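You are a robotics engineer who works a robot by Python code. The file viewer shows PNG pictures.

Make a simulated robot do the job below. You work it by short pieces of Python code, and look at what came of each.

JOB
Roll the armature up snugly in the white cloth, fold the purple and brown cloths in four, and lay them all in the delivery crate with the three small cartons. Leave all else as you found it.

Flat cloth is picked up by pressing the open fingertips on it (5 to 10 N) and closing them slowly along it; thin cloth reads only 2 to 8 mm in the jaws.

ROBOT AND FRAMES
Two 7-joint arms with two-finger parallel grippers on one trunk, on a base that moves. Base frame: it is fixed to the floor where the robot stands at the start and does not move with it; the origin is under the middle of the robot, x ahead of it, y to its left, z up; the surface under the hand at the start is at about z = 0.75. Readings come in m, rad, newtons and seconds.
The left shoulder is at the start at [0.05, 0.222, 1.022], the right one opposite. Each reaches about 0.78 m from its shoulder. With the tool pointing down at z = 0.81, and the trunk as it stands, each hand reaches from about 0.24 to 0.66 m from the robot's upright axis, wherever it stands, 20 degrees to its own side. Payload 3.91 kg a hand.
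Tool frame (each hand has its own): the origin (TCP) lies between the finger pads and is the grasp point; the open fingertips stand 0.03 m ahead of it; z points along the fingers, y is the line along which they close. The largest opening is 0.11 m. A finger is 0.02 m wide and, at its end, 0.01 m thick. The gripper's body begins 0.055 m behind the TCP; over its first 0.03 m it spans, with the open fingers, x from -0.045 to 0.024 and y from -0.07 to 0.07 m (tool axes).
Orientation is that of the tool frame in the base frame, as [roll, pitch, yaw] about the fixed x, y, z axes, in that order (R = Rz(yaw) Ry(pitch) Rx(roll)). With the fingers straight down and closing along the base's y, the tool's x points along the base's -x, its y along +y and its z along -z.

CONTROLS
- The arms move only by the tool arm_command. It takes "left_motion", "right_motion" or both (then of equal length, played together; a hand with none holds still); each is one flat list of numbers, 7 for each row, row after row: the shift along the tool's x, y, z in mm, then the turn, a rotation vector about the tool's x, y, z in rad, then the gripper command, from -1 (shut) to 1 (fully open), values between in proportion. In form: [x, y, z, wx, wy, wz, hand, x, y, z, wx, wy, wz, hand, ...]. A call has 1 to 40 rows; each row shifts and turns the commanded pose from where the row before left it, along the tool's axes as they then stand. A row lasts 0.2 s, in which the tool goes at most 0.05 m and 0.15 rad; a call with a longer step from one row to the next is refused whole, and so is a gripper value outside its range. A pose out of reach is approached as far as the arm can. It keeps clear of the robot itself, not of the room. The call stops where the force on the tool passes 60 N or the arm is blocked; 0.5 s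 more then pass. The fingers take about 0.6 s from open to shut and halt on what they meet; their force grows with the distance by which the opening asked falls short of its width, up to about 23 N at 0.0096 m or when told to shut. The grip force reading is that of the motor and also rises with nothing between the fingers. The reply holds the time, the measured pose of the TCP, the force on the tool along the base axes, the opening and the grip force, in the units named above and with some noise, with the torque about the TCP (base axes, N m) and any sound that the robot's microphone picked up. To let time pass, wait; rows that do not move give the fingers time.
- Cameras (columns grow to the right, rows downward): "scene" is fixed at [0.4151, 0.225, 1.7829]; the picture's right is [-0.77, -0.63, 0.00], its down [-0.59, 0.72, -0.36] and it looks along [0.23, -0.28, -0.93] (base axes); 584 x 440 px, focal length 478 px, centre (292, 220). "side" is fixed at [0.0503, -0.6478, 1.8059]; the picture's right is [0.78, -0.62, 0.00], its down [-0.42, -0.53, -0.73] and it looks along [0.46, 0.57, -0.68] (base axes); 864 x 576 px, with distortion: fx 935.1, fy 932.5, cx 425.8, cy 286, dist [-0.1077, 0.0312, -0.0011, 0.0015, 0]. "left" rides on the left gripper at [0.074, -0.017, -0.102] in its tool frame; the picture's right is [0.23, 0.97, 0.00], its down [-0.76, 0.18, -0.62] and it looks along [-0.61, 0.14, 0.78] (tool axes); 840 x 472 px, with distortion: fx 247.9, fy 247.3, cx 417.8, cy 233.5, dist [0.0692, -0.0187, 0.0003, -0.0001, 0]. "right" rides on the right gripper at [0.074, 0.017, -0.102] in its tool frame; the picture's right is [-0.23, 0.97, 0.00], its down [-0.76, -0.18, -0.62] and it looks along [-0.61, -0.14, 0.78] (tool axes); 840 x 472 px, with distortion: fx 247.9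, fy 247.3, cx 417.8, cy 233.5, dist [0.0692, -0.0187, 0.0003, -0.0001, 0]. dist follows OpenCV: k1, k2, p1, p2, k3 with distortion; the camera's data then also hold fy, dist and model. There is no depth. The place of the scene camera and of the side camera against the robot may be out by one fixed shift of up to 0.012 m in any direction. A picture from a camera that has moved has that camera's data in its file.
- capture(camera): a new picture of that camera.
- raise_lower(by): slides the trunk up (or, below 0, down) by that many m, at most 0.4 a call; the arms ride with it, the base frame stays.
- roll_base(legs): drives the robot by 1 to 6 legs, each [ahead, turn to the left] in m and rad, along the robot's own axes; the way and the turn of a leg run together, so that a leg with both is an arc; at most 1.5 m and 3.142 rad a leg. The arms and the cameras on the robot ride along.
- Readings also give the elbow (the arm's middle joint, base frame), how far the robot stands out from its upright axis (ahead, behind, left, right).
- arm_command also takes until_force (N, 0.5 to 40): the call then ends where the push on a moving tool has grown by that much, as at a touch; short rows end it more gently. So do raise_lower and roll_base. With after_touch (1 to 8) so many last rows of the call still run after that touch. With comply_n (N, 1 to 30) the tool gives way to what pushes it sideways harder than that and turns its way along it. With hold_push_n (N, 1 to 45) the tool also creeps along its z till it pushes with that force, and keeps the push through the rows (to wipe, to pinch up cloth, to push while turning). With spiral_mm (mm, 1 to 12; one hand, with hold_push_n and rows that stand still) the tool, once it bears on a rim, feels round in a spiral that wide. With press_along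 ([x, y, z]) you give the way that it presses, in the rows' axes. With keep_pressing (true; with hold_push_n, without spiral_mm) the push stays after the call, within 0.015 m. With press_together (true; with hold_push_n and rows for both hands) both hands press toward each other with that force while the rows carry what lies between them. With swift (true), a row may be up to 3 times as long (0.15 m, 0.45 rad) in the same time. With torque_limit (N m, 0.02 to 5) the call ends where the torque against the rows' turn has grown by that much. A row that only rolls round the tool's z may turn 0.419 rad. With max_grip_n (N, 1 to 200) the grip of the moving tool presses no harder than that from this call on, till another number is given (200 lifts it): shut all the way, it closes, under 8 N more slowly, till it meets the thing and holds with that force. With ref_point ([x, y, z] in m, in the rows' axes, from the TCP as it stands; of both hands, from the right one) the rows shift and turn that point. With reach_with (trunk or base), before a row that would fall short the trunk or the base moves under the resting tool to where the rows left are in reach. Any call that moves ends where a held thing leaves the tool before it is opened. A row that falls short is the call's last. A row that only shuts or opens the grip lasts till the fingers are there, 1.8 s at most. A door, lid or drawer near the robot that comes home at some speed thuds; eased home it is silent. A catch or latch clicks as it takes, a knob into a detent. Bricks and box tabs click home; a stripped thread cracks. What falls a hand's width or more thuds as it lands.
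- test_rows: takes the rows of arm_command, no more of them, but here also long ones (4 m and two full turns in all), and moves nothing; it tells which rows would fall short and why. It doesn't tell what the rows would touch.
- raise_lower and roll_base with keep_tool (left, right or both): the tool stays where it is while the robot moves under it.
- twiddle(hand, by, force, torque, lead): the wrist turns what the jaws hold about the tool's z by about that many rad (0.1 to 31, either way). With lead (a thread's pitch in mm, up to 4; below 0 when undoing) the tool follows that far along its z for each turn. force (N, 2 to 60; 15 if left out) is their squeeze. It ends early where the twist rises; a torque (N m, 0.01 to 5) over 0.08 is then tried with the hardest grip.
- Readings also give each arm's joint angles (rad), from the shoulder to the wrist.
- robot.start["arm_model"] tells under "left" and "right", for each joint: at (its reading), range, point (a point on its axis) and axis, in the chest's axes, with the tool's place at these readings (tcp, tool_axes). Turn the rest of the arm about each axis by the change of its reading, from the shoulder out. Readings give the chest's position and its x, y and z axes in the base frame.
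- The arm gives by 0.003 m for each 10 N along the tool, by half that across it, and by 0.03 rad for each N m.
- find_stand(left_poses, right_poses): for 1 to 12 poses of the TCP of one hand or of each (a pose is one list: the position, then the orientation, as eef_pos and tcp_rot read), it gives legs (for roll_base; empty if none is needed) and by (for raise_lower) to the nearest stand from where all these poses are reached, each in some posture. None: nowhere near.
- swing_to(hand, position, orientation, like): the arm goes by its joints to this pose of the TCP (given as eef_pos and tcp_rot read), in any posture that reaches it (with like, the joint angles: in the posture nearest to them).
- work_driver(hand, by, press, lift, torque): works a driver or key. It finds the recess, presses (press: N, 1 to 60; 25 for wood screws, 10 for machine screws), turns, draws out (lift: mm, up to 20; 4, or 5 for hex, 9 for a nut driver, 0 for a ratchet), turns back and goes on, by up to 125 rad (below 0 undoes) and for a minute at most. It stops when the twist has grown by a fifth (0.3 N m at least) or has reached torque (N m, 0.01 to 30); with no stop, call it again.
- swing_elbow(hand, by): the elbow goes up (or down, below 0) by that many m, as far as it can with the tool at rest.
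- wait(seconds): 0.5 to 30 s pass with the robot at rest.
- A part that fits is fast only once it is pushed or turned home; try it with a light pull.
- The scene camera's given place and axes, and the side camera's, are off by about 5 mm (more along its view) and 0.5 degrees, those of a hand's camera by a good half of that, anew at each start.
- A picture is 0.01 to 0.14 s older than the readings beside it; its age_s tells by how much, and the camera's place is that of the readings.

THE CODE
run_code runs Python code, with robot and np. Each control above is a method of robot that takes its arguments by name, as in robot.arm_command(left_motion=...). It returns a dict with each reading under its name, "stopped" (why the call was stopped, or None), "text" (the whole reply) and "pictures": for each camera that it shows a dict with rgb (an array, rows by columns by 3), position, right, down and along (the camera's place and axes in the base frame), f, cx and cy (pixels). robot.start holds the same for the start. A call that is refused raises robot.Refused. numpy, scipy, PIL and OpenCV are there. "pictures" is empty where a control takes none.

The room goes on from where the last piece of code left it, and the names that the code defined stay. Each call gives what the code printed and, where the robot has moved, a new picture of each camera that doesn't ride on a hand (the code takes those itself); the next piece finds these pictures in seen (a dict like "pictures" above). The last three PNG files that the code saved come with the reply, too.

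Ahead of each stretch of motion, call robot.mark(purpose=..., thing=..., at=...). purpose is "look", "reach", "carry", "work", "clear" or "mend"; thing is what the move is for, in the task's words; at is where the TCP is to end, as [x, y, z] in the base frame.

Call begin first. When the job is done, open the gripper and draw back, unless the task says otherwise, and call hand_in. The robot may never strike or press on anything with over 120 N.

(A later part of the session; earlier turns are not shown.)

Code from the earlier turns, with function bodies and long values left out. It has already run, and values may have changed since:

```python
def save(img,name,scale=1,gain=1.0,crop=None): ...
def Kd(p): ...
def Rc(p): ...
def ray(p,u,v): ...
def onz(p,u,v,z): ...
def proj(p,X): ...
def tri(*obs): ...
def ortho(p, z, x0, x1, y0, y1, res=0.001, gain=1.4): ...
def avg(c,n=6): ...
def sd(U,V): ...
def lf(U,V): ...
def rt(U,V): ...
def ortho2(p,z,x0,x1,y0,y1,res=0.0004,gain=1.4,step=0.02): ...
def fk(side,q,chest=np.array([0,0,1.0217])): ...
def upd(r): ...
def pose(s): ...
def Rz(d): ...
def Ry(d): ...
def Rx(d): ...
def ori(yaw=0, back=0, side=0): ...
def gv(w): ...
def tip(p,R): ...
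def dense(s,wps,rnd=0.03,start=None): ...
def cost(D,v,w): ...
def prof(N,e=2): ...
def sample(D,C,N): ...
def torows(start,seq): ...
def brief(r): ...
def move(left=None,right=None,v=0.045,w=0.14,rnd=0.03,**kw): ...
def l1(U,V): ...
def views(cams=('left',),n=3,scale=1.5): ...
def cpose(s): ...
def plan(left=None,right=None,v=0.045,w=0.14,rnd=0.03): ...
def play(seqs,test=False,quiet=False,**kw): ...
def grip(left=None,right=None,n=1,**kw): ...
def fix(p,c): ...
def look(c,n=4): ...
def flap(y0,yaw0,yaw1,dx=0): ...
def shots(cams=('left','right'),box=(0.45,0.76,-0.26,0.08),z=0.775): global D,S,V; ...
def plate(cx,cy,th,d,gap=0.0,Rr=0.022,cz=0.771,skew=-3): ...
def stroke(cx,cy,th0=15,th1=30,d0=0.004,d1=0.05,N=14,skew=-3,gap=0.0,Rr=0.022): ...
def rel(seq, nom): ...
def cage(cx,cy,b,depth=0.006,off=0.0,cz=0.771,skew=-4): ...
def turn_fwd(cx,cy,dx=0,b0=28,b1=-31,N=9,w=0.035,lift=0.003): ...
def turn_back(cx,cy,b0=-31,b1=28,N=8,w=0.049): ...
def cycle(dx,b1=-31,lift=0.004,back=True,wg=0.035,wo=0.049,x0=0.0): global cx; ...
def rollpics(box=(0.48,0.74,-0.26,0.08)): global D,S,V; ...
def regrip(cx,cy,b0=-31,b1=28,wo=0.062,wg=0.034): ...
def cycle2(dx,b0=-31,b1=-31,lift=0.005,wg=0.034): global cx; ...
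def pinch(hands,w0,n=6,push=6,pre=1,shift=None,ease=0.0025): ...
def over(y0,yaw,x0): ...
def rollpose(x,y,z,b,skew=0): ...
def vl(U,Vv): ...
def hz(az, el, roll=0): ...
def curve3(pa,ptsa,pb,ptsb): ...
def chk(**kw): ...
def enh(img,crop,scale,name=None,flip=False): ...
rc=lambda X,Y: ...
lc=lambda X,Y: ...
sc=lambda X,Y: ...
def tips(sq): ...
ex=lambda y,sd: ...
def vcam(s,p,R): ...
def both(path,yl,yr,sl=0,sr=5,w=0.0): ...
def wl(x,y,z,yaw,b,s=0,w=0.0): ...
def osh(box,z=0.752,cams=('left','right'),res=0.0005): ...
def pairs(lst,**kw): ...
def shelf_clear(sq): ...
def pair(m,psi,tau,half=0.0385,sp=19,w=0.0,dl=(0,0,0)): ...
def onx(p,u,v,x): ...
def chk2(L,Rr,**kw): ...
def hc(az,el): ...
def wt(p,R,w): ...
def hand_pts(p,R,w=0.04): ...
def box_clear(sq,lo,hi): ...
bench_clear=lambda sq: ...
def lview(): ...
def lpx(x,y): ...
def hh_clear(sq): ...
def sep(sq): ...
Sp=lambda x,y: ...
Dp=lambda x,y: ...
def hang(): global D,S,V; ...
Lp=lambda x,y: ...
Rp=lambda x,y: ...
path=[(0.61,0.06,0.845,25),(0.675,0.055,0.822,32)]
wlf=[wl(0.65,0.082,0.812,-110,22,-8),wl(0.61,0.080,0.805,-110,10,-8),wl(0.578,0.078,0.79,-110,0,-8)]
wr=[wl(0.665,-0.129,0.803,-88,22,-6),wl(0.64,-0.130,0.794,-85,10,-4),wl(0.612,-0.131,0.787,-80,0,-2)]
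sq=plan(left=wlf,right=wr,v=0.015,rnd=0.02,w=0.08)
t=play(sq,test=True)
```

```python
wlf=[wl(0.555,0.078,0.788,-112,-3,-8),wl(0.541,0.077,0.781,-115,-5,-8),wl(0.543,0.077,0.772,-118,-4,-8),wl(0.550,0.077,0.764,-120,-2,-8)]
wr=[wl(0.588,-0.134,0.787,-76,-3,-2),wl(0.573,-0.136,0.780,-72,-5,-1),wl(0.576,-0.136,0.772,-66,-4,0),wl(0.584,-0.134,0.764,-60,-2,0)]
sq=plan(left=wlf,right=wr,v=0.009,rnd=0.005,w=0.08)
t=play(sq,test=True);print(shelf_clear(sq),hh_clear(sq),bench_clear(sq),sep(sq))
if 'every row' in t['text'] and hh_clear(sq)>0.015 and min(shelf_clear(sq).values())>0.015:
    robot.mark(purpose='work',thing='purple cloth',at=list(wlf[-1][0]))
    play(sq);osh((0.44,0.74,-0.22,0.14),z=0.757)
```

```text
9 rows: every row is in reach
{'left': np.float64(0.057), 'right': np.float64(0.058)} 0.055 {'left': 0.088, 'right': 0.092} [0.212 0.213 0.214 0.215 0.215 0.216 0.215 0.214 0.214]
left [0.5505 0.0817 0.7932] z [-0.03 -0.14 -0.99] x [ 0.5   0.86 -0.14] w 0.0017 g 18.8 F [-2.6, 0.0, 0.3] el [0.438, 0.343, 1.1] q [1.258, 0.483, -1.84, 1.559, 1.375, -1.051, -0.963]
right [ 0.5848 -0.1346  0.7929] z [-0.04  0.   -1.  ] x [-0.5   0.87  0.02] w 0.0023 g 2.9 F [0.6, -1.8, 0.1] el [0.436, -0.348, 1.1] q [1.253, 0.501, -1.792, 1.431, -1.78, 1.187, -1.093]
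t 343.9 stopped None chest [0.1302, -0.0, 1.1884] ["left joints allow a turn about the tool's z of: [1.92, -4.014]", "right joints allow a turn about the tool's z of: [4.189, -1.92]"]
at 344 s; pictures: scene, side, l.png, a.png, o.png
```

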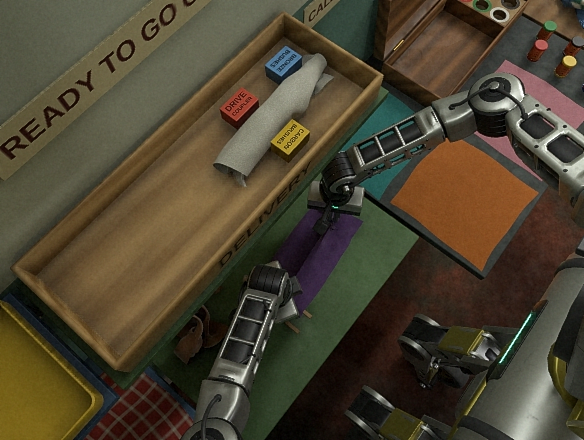

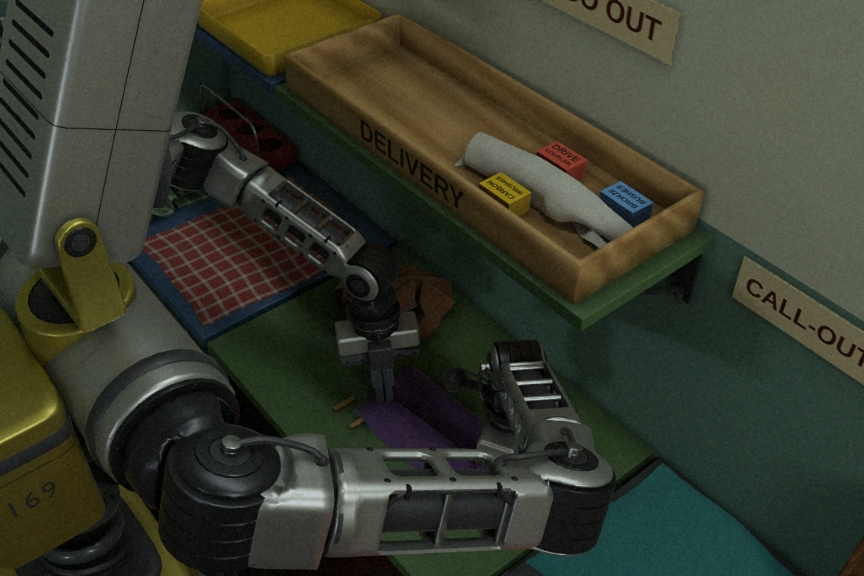

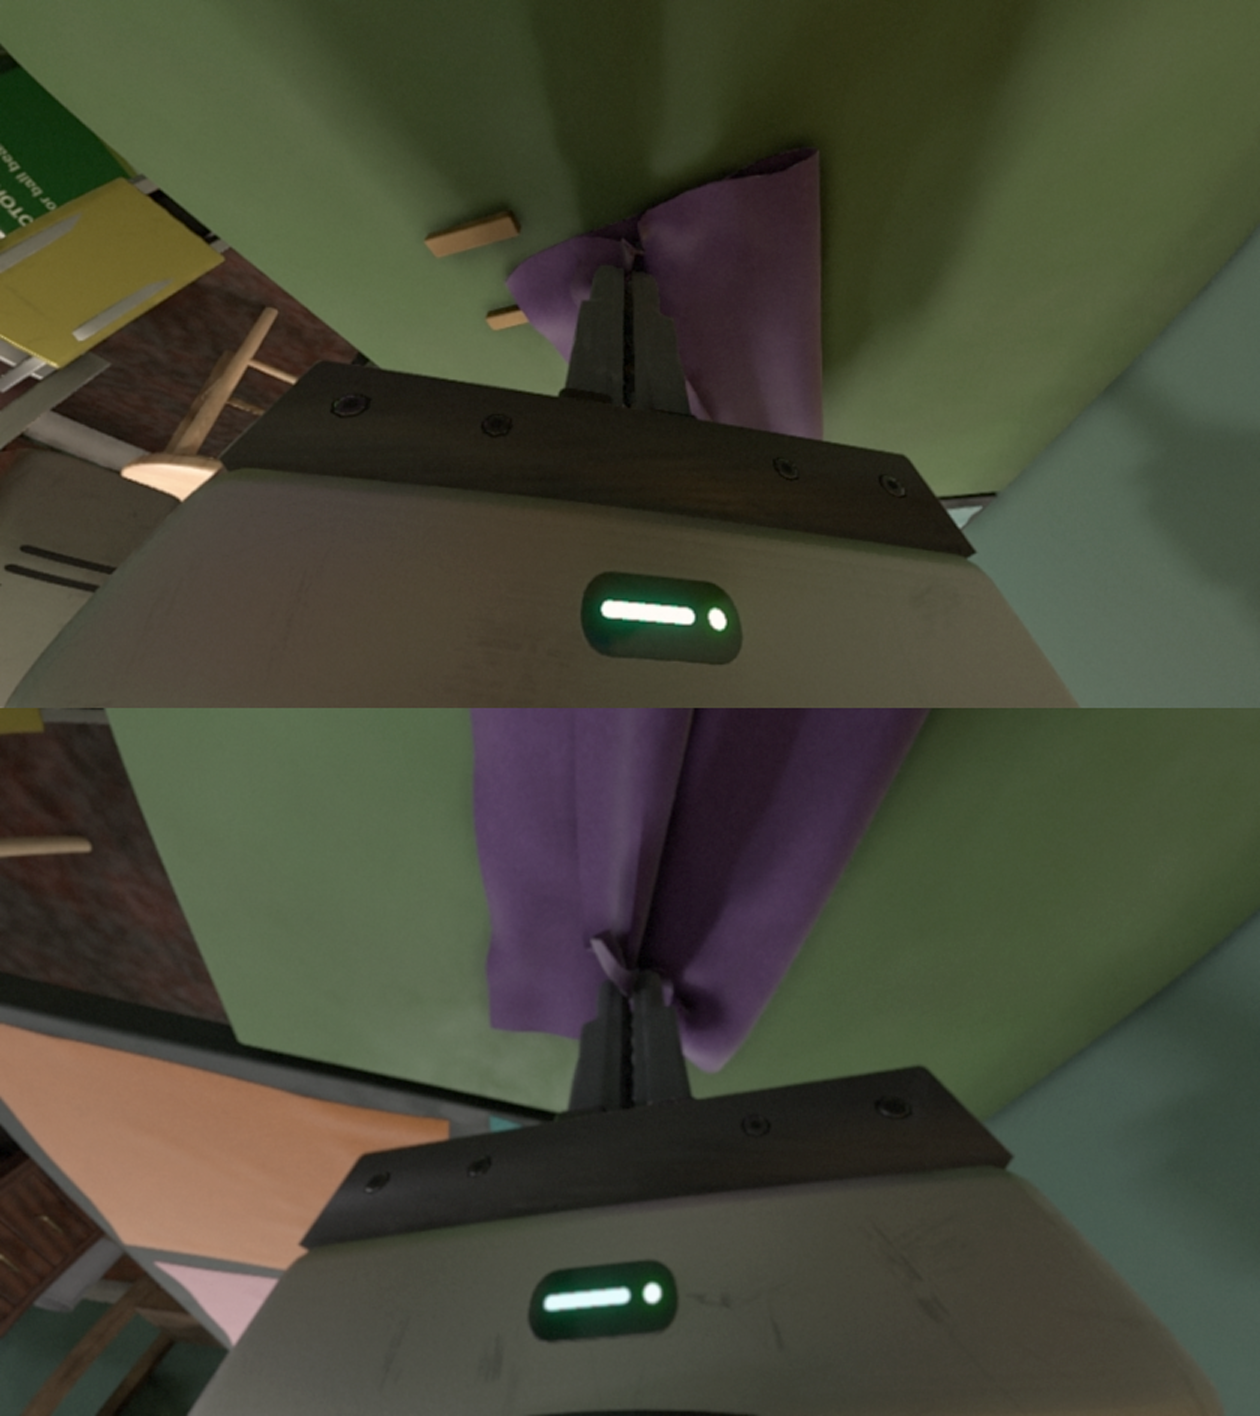

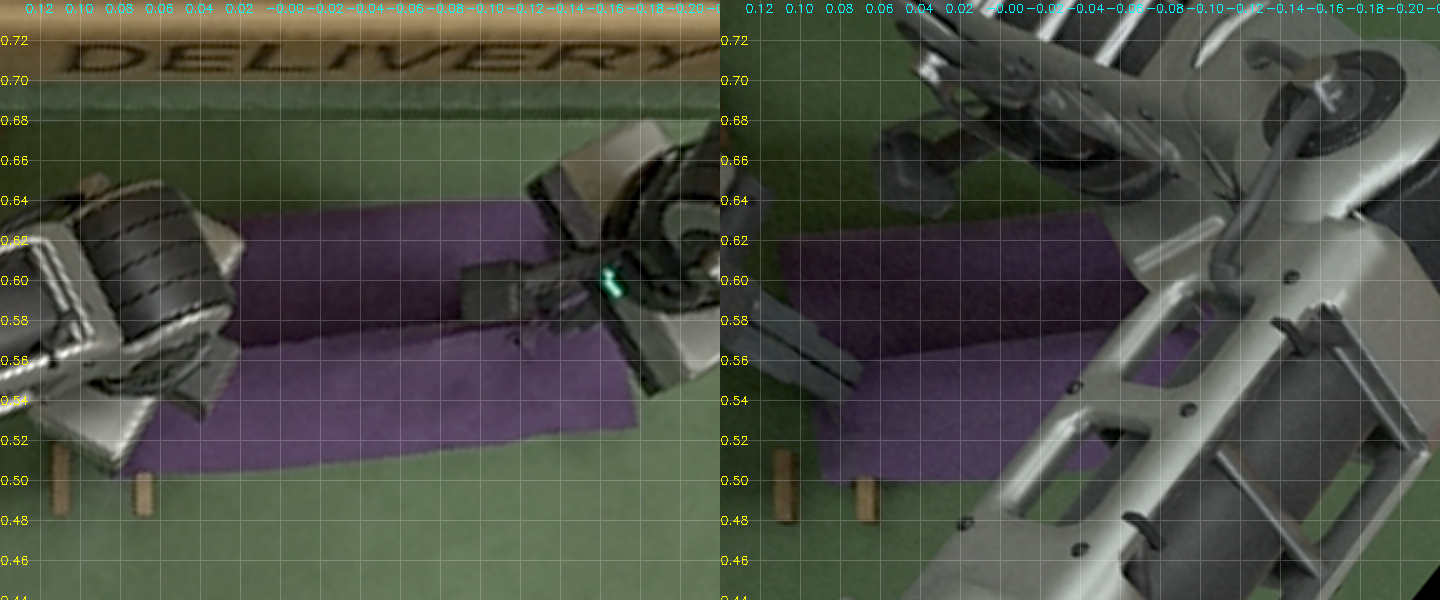

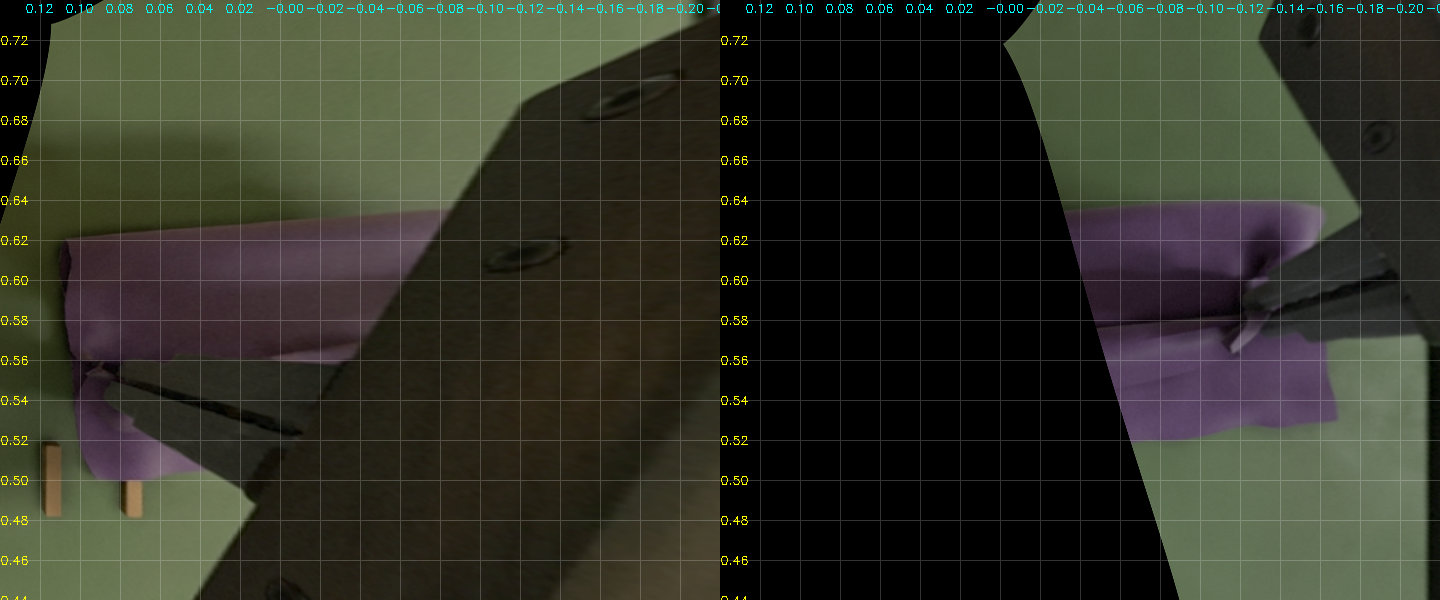

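```python
robot.mark(purpose='clear',thing='purple cloth',at=[0.555,0.07,0.87])
sq={s:[cpose(s)+(w,) for w in(0.012,0.024,0.036,0.04)] for s in('left','right')}
play(sq,quiet=True)
wlf=[wl(0.55,0.077,0.79,-120,0,-8,0.04),wl(0.555,0.06,0.84,-100,3,-8,0.06)]
wr=[wl(0.584,-0.135,0.79,-60,0,0,0.04),wl(0.575,-0.165,0.845,-60,5,8,0.04)]
sq=plan(left=wlf,right=wr,v=0.03)
print(shelf_clear(sq),hh_clear(sq))
play(sq);osh((0.44,0.74,-0.22,0.14),z=0.755)
```

```text
{'left': np.float64(0.016), 'right': np.float64(0.007)} 0.062
left [0.5531 0.0648 0.8687] z [ 0.06 -0.14 -0.99] x [ 0.17  0.98 -0.13] w 0.0609 g 0.0 F [-1.4, 2.2, -3.2] el [0.444, 0.351, 1.134] q [1.391, 0.513, -1.777, 1.749, 1.342, -1.164, -0.452]
right [ 0.5723 -0.1704  0.8735] z [ 0.08  0.14 -0.99] x [-0.5   0.86  0.08] w 0.0403 g 0.1 F [-0.8, -1.8, -2.6] el [0.396, -0.424, 1.141] q [1.379, 0.808, -1.74, 1.792, -1.772, 1.136, -1.063]
t 352.0 stopped None chest [0.1304, 0.0, 1.1863] ["left joints allow a turn about the tool's z of: [2.443, -3.491]", "right joints allow a turn about the tool's z of: [4.189, -1.92]"]
at 352 s; pictures: scene, side, l.png, a.png, o.png
```

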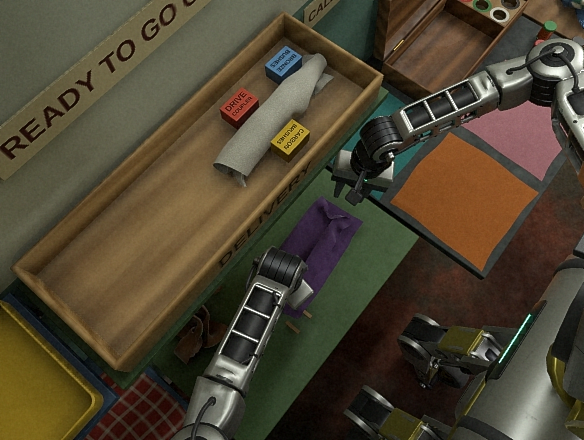

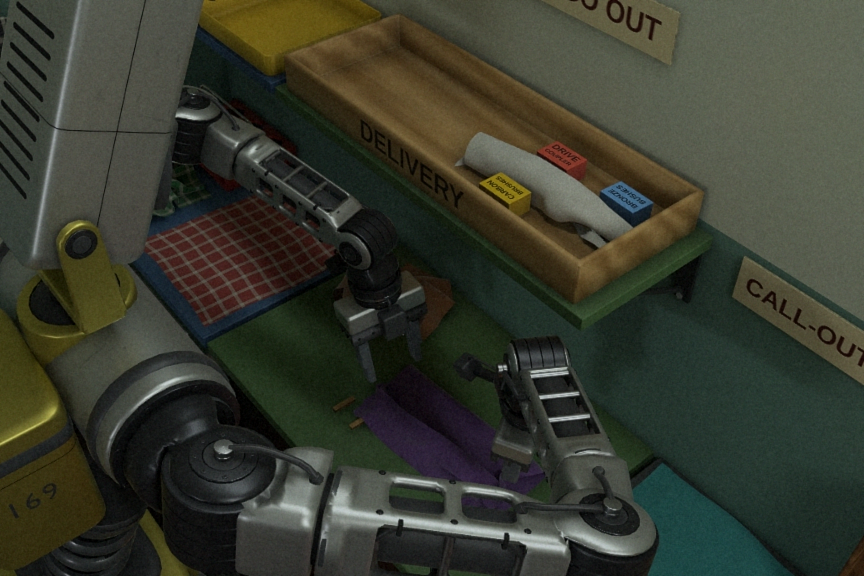

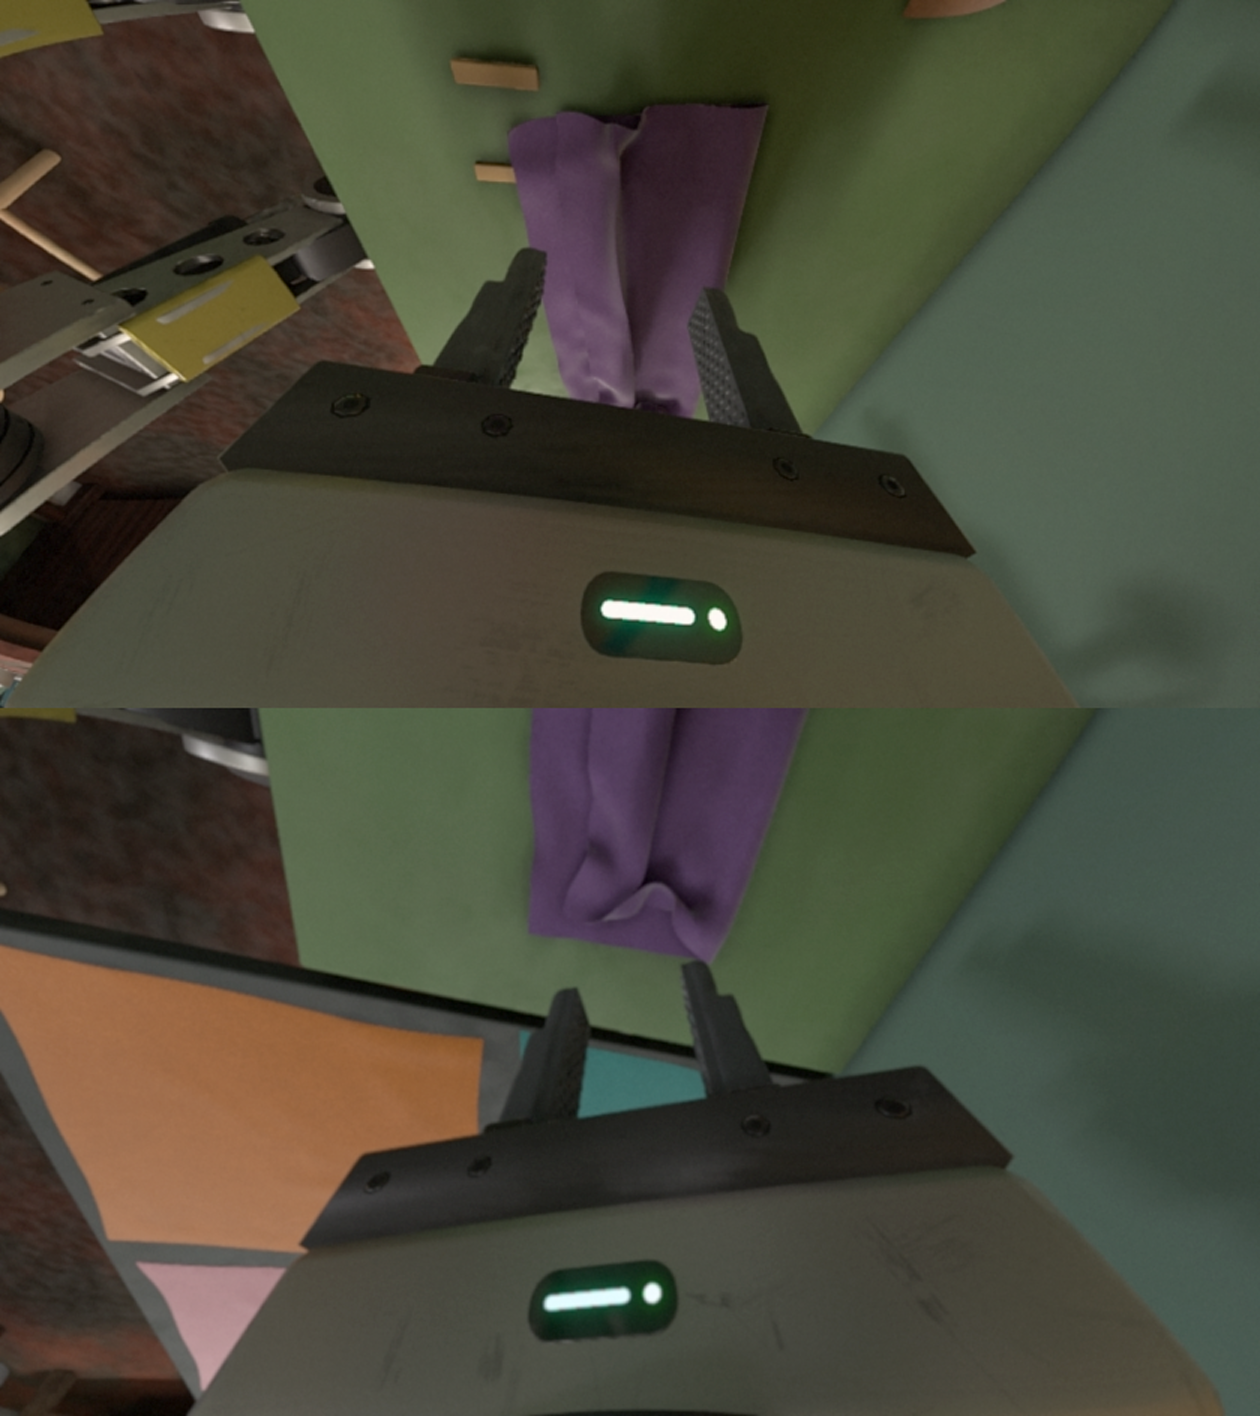

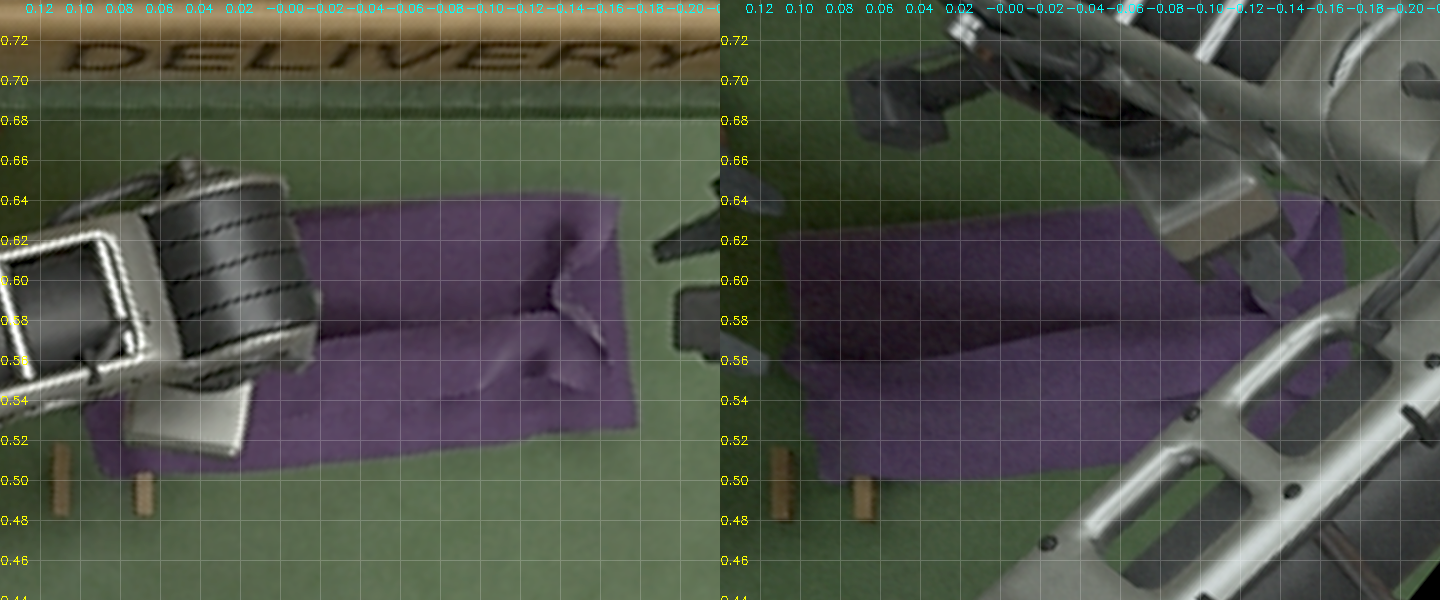

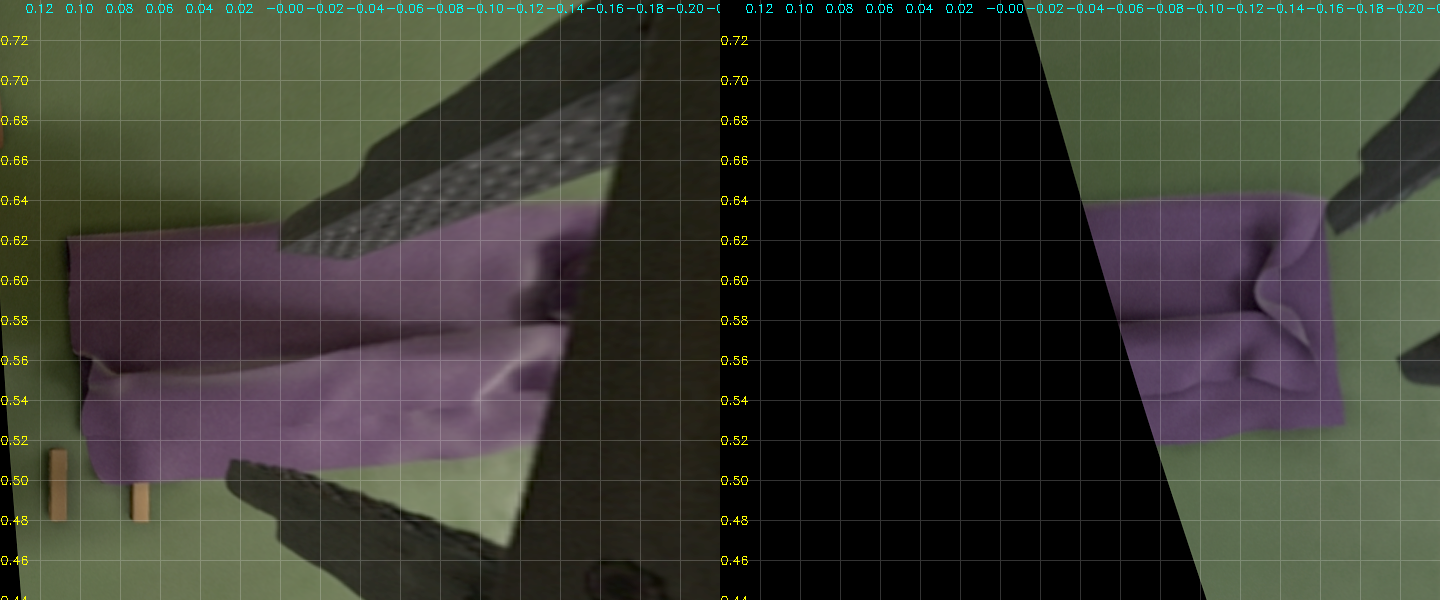

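```python
RM=ori(4.7)
wlf=[wl(0.555,0.01,0.83,-45,3,-4,0.07),wt((0.568,-0.037,0.795),RM,0.072)]
wr=[wl(0.50,-0.22,0.86,-40,8,10,0.04),wl(0.46,-0.25,0.87,-10,10,15,0.04)]
sq=plan(left=wlf,right=wr,v=0.035)
t=play(sq,test=True);print(shelf_clear(sq),hh_clear(sq))
if 'every row' in t['text'] and hh_clear(sq)>0.015 and min(shelf_clear(sq).values())>0.005:
    robot.mark(purpose='reach',thing='purple cloth middle',at=list(wlf[-1][0]))
    play(sq);osh((0.44,0.74,-0.22,0.14),z=0.755)
```

```text
15 rows: every row is in reach
{'left': np.float64(0.017), 'right': np.float64(0.008)} 0.111
left [ 0.5681 -0.0362  0.8242] z [ 0. -0. -1.] x [-1.   -0.08 -0.  ] w 0.0708 g 0.1 F [-1.6, 1.0, 0.7] el [0.458, 0.224, 1.079] q [1.204, 0.072, -1.651, 1.262, 1.246, -1.361, 1.321]
right [ 0.4544 -0.2584  0.897 ] z [ 0.17  0.26 -0.95] x [-0.97  0.22 -0.12] w 0.0403 g 0.0 F [0.1, -1.1, -0.1] el [0.242, -0.514, 1.17] q [1.367, 1.421, -1.81, 2.292, -1.878, 0.951, -2.019]
t 355.4 stopped None chest [0.1305, 0.0001, 1.1878] ["left joints allow a turn about the tool's z of: [4.363, -1.745]", "right joints allow a turn about the tool's z of: [5.061, -0.873]"]
at 355 s; pictures: scene, side, l.png, a.png, o.png
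```

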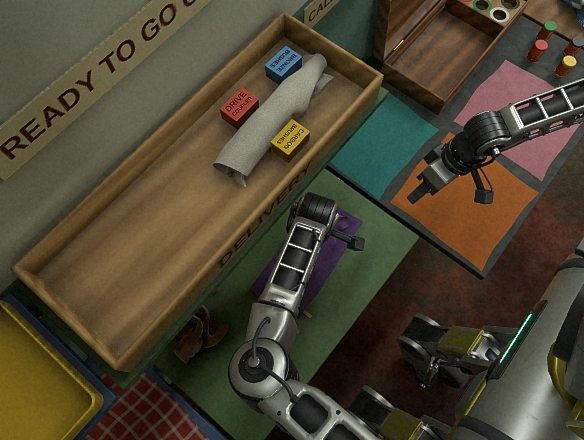

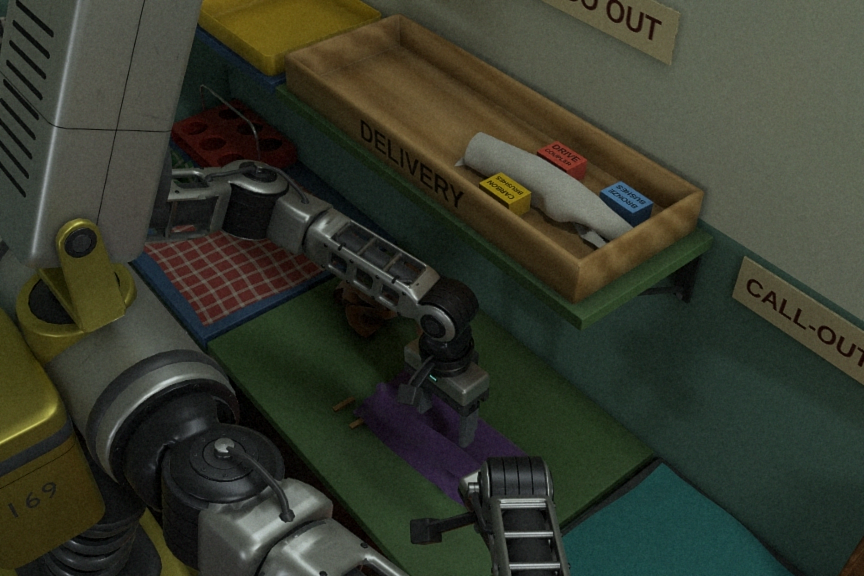

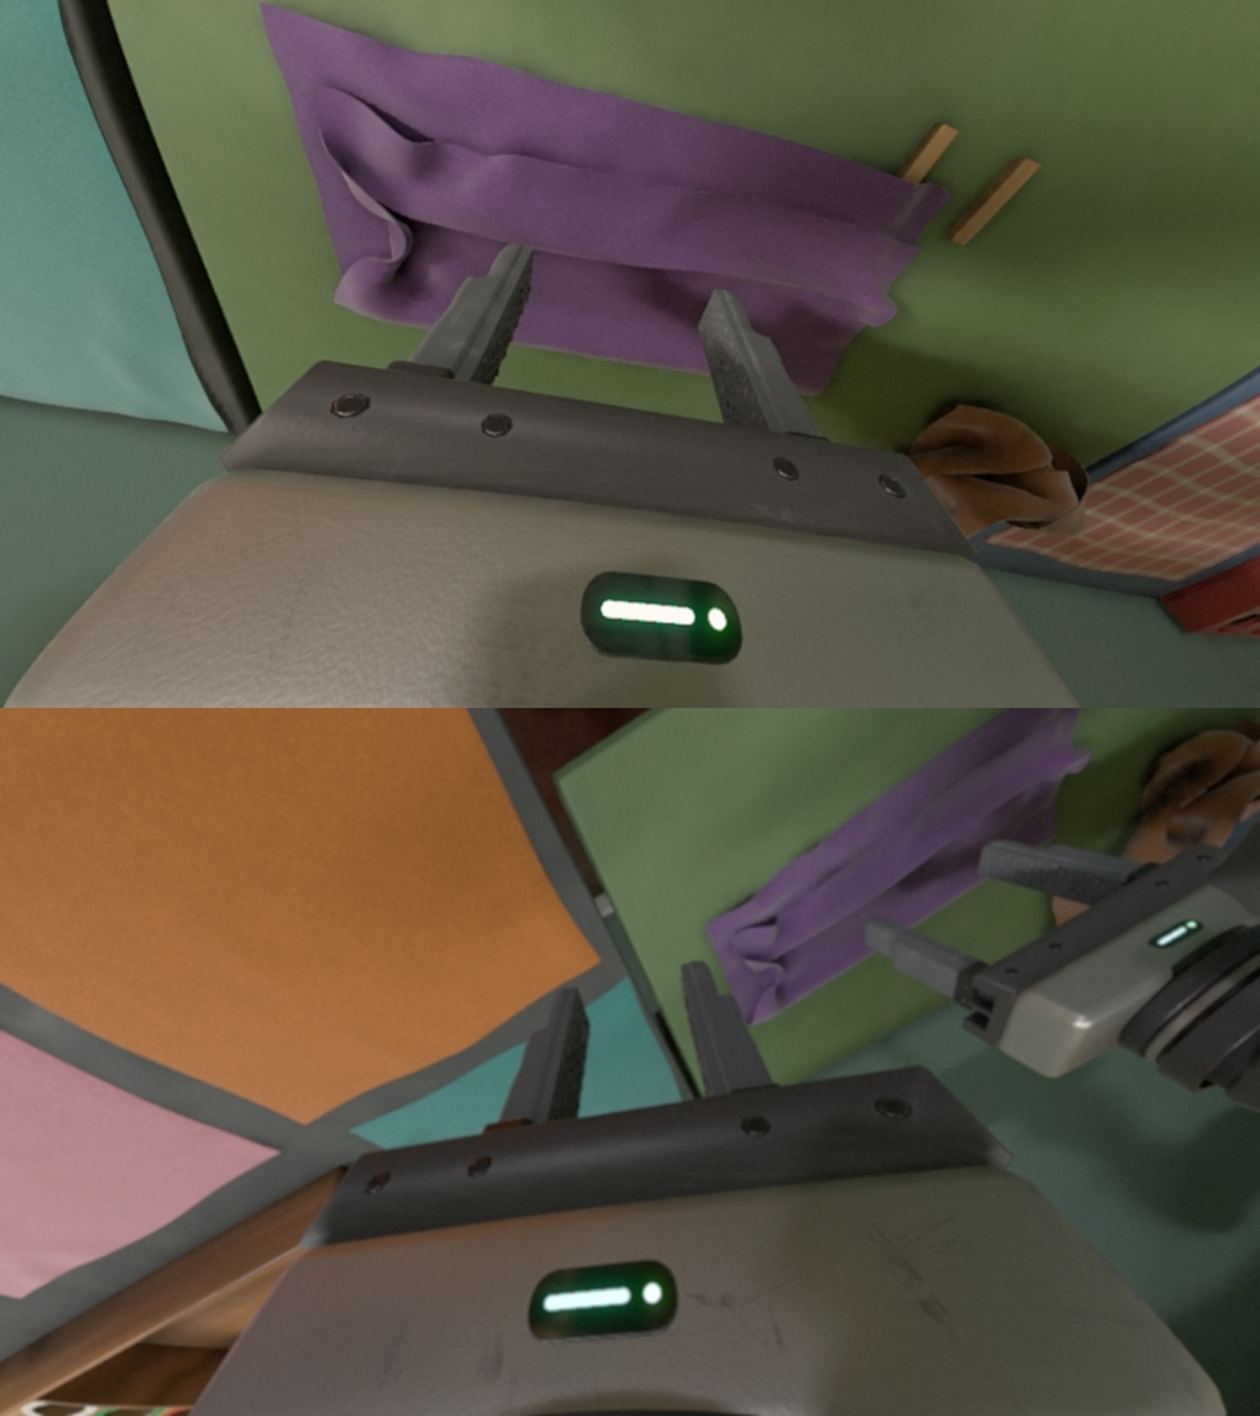

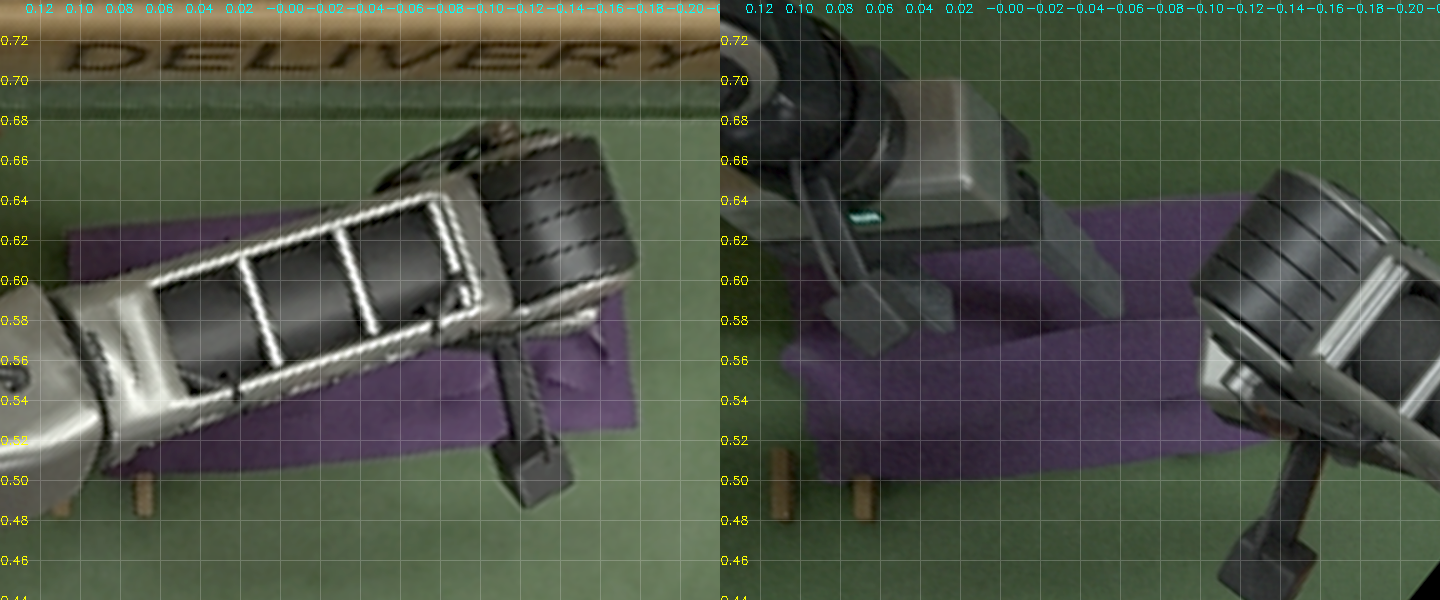

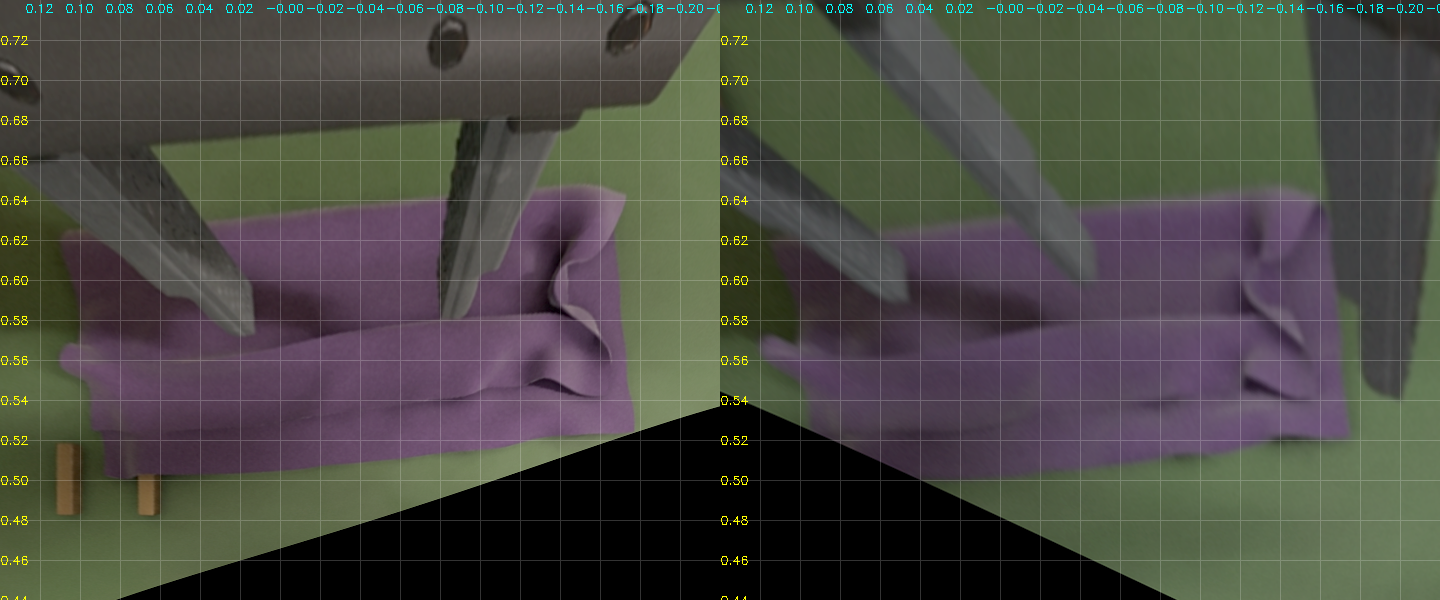

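```python
wlf=[wt((0.574,-0.036,0.771),RM,0.07),wt((0.561,-0.037,0.757),RM,0.07)]
robot.mark(purpose='work',thing='purple cloth middle',at=list(wlf[-1][0]))
move(left=wlf,v=0.01,rnd=0.005,quiet=True)
r=pinch(['left'],0.07,n=10,push=8,pre=2)
osh((0.44,0.74,-0.22,0.14),z=0.755)
```

```text
left [ 0.5615 -0.0378  0.7823] z [ 0.01 -0.01 -1.  ] x [-1.   -0.08 -0.  ] w 0.0032 g 22.8 F [0.6, -2.3, 7.8] el [0.45, 0.215, 1.06] q [1.136, 0.042, -1.698, 1.187, 1.206, -1.278, 1.306]
right [ 0.454  -0.2585  0.8972] z [ 0.17  0.26 -0.95] x [-0.97  0.21 -0.12] w 0.0403 g 0.1 F [0.6, -2.2, -0.2] el [0.242, -0.514, 1.17] q [1.367, 1.421, -1.808, 2.29, -1.871, 0.951, -2.032]
t 363.1 stopped None chest [0.13, 0.0, 1.1876] ["left joints allow a turn about the tool's z of: [4.363, -1.745]"]
left [ 0.5612 -0.0375  0.7825] z [ 0.01 -0.   -1.  ] x [-1.   -0.08 -0.  ] w 0.0032 g 22.5 F [1.0, -0.9, 2.8] el [0.45, 0.215, 1.06] q [1.136, 0.044, -1.698, 1.189, 1.206, -1.281, 1.306]
right [ 0.4542 -0.2585  0.8971] z [ 0.17  0.26 -0.95] x [-0.97  0.21 -0.12] w 0.0403 g 0.0 F [0.6, -2.2, -0.2] el [0.242, -0.514, 1.17] q [1.367, 1.421, -1.808, 2.29, -1.871, 0.951, -2.032]
t 363.8 stopped None chest [0.1303, 0.0, 1.1876] ["left joints allow a turn about the tool's z of: [4.363, -1.745]"]
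at 364 s; pictures: scene, side, l.png, a.png, o.png
```

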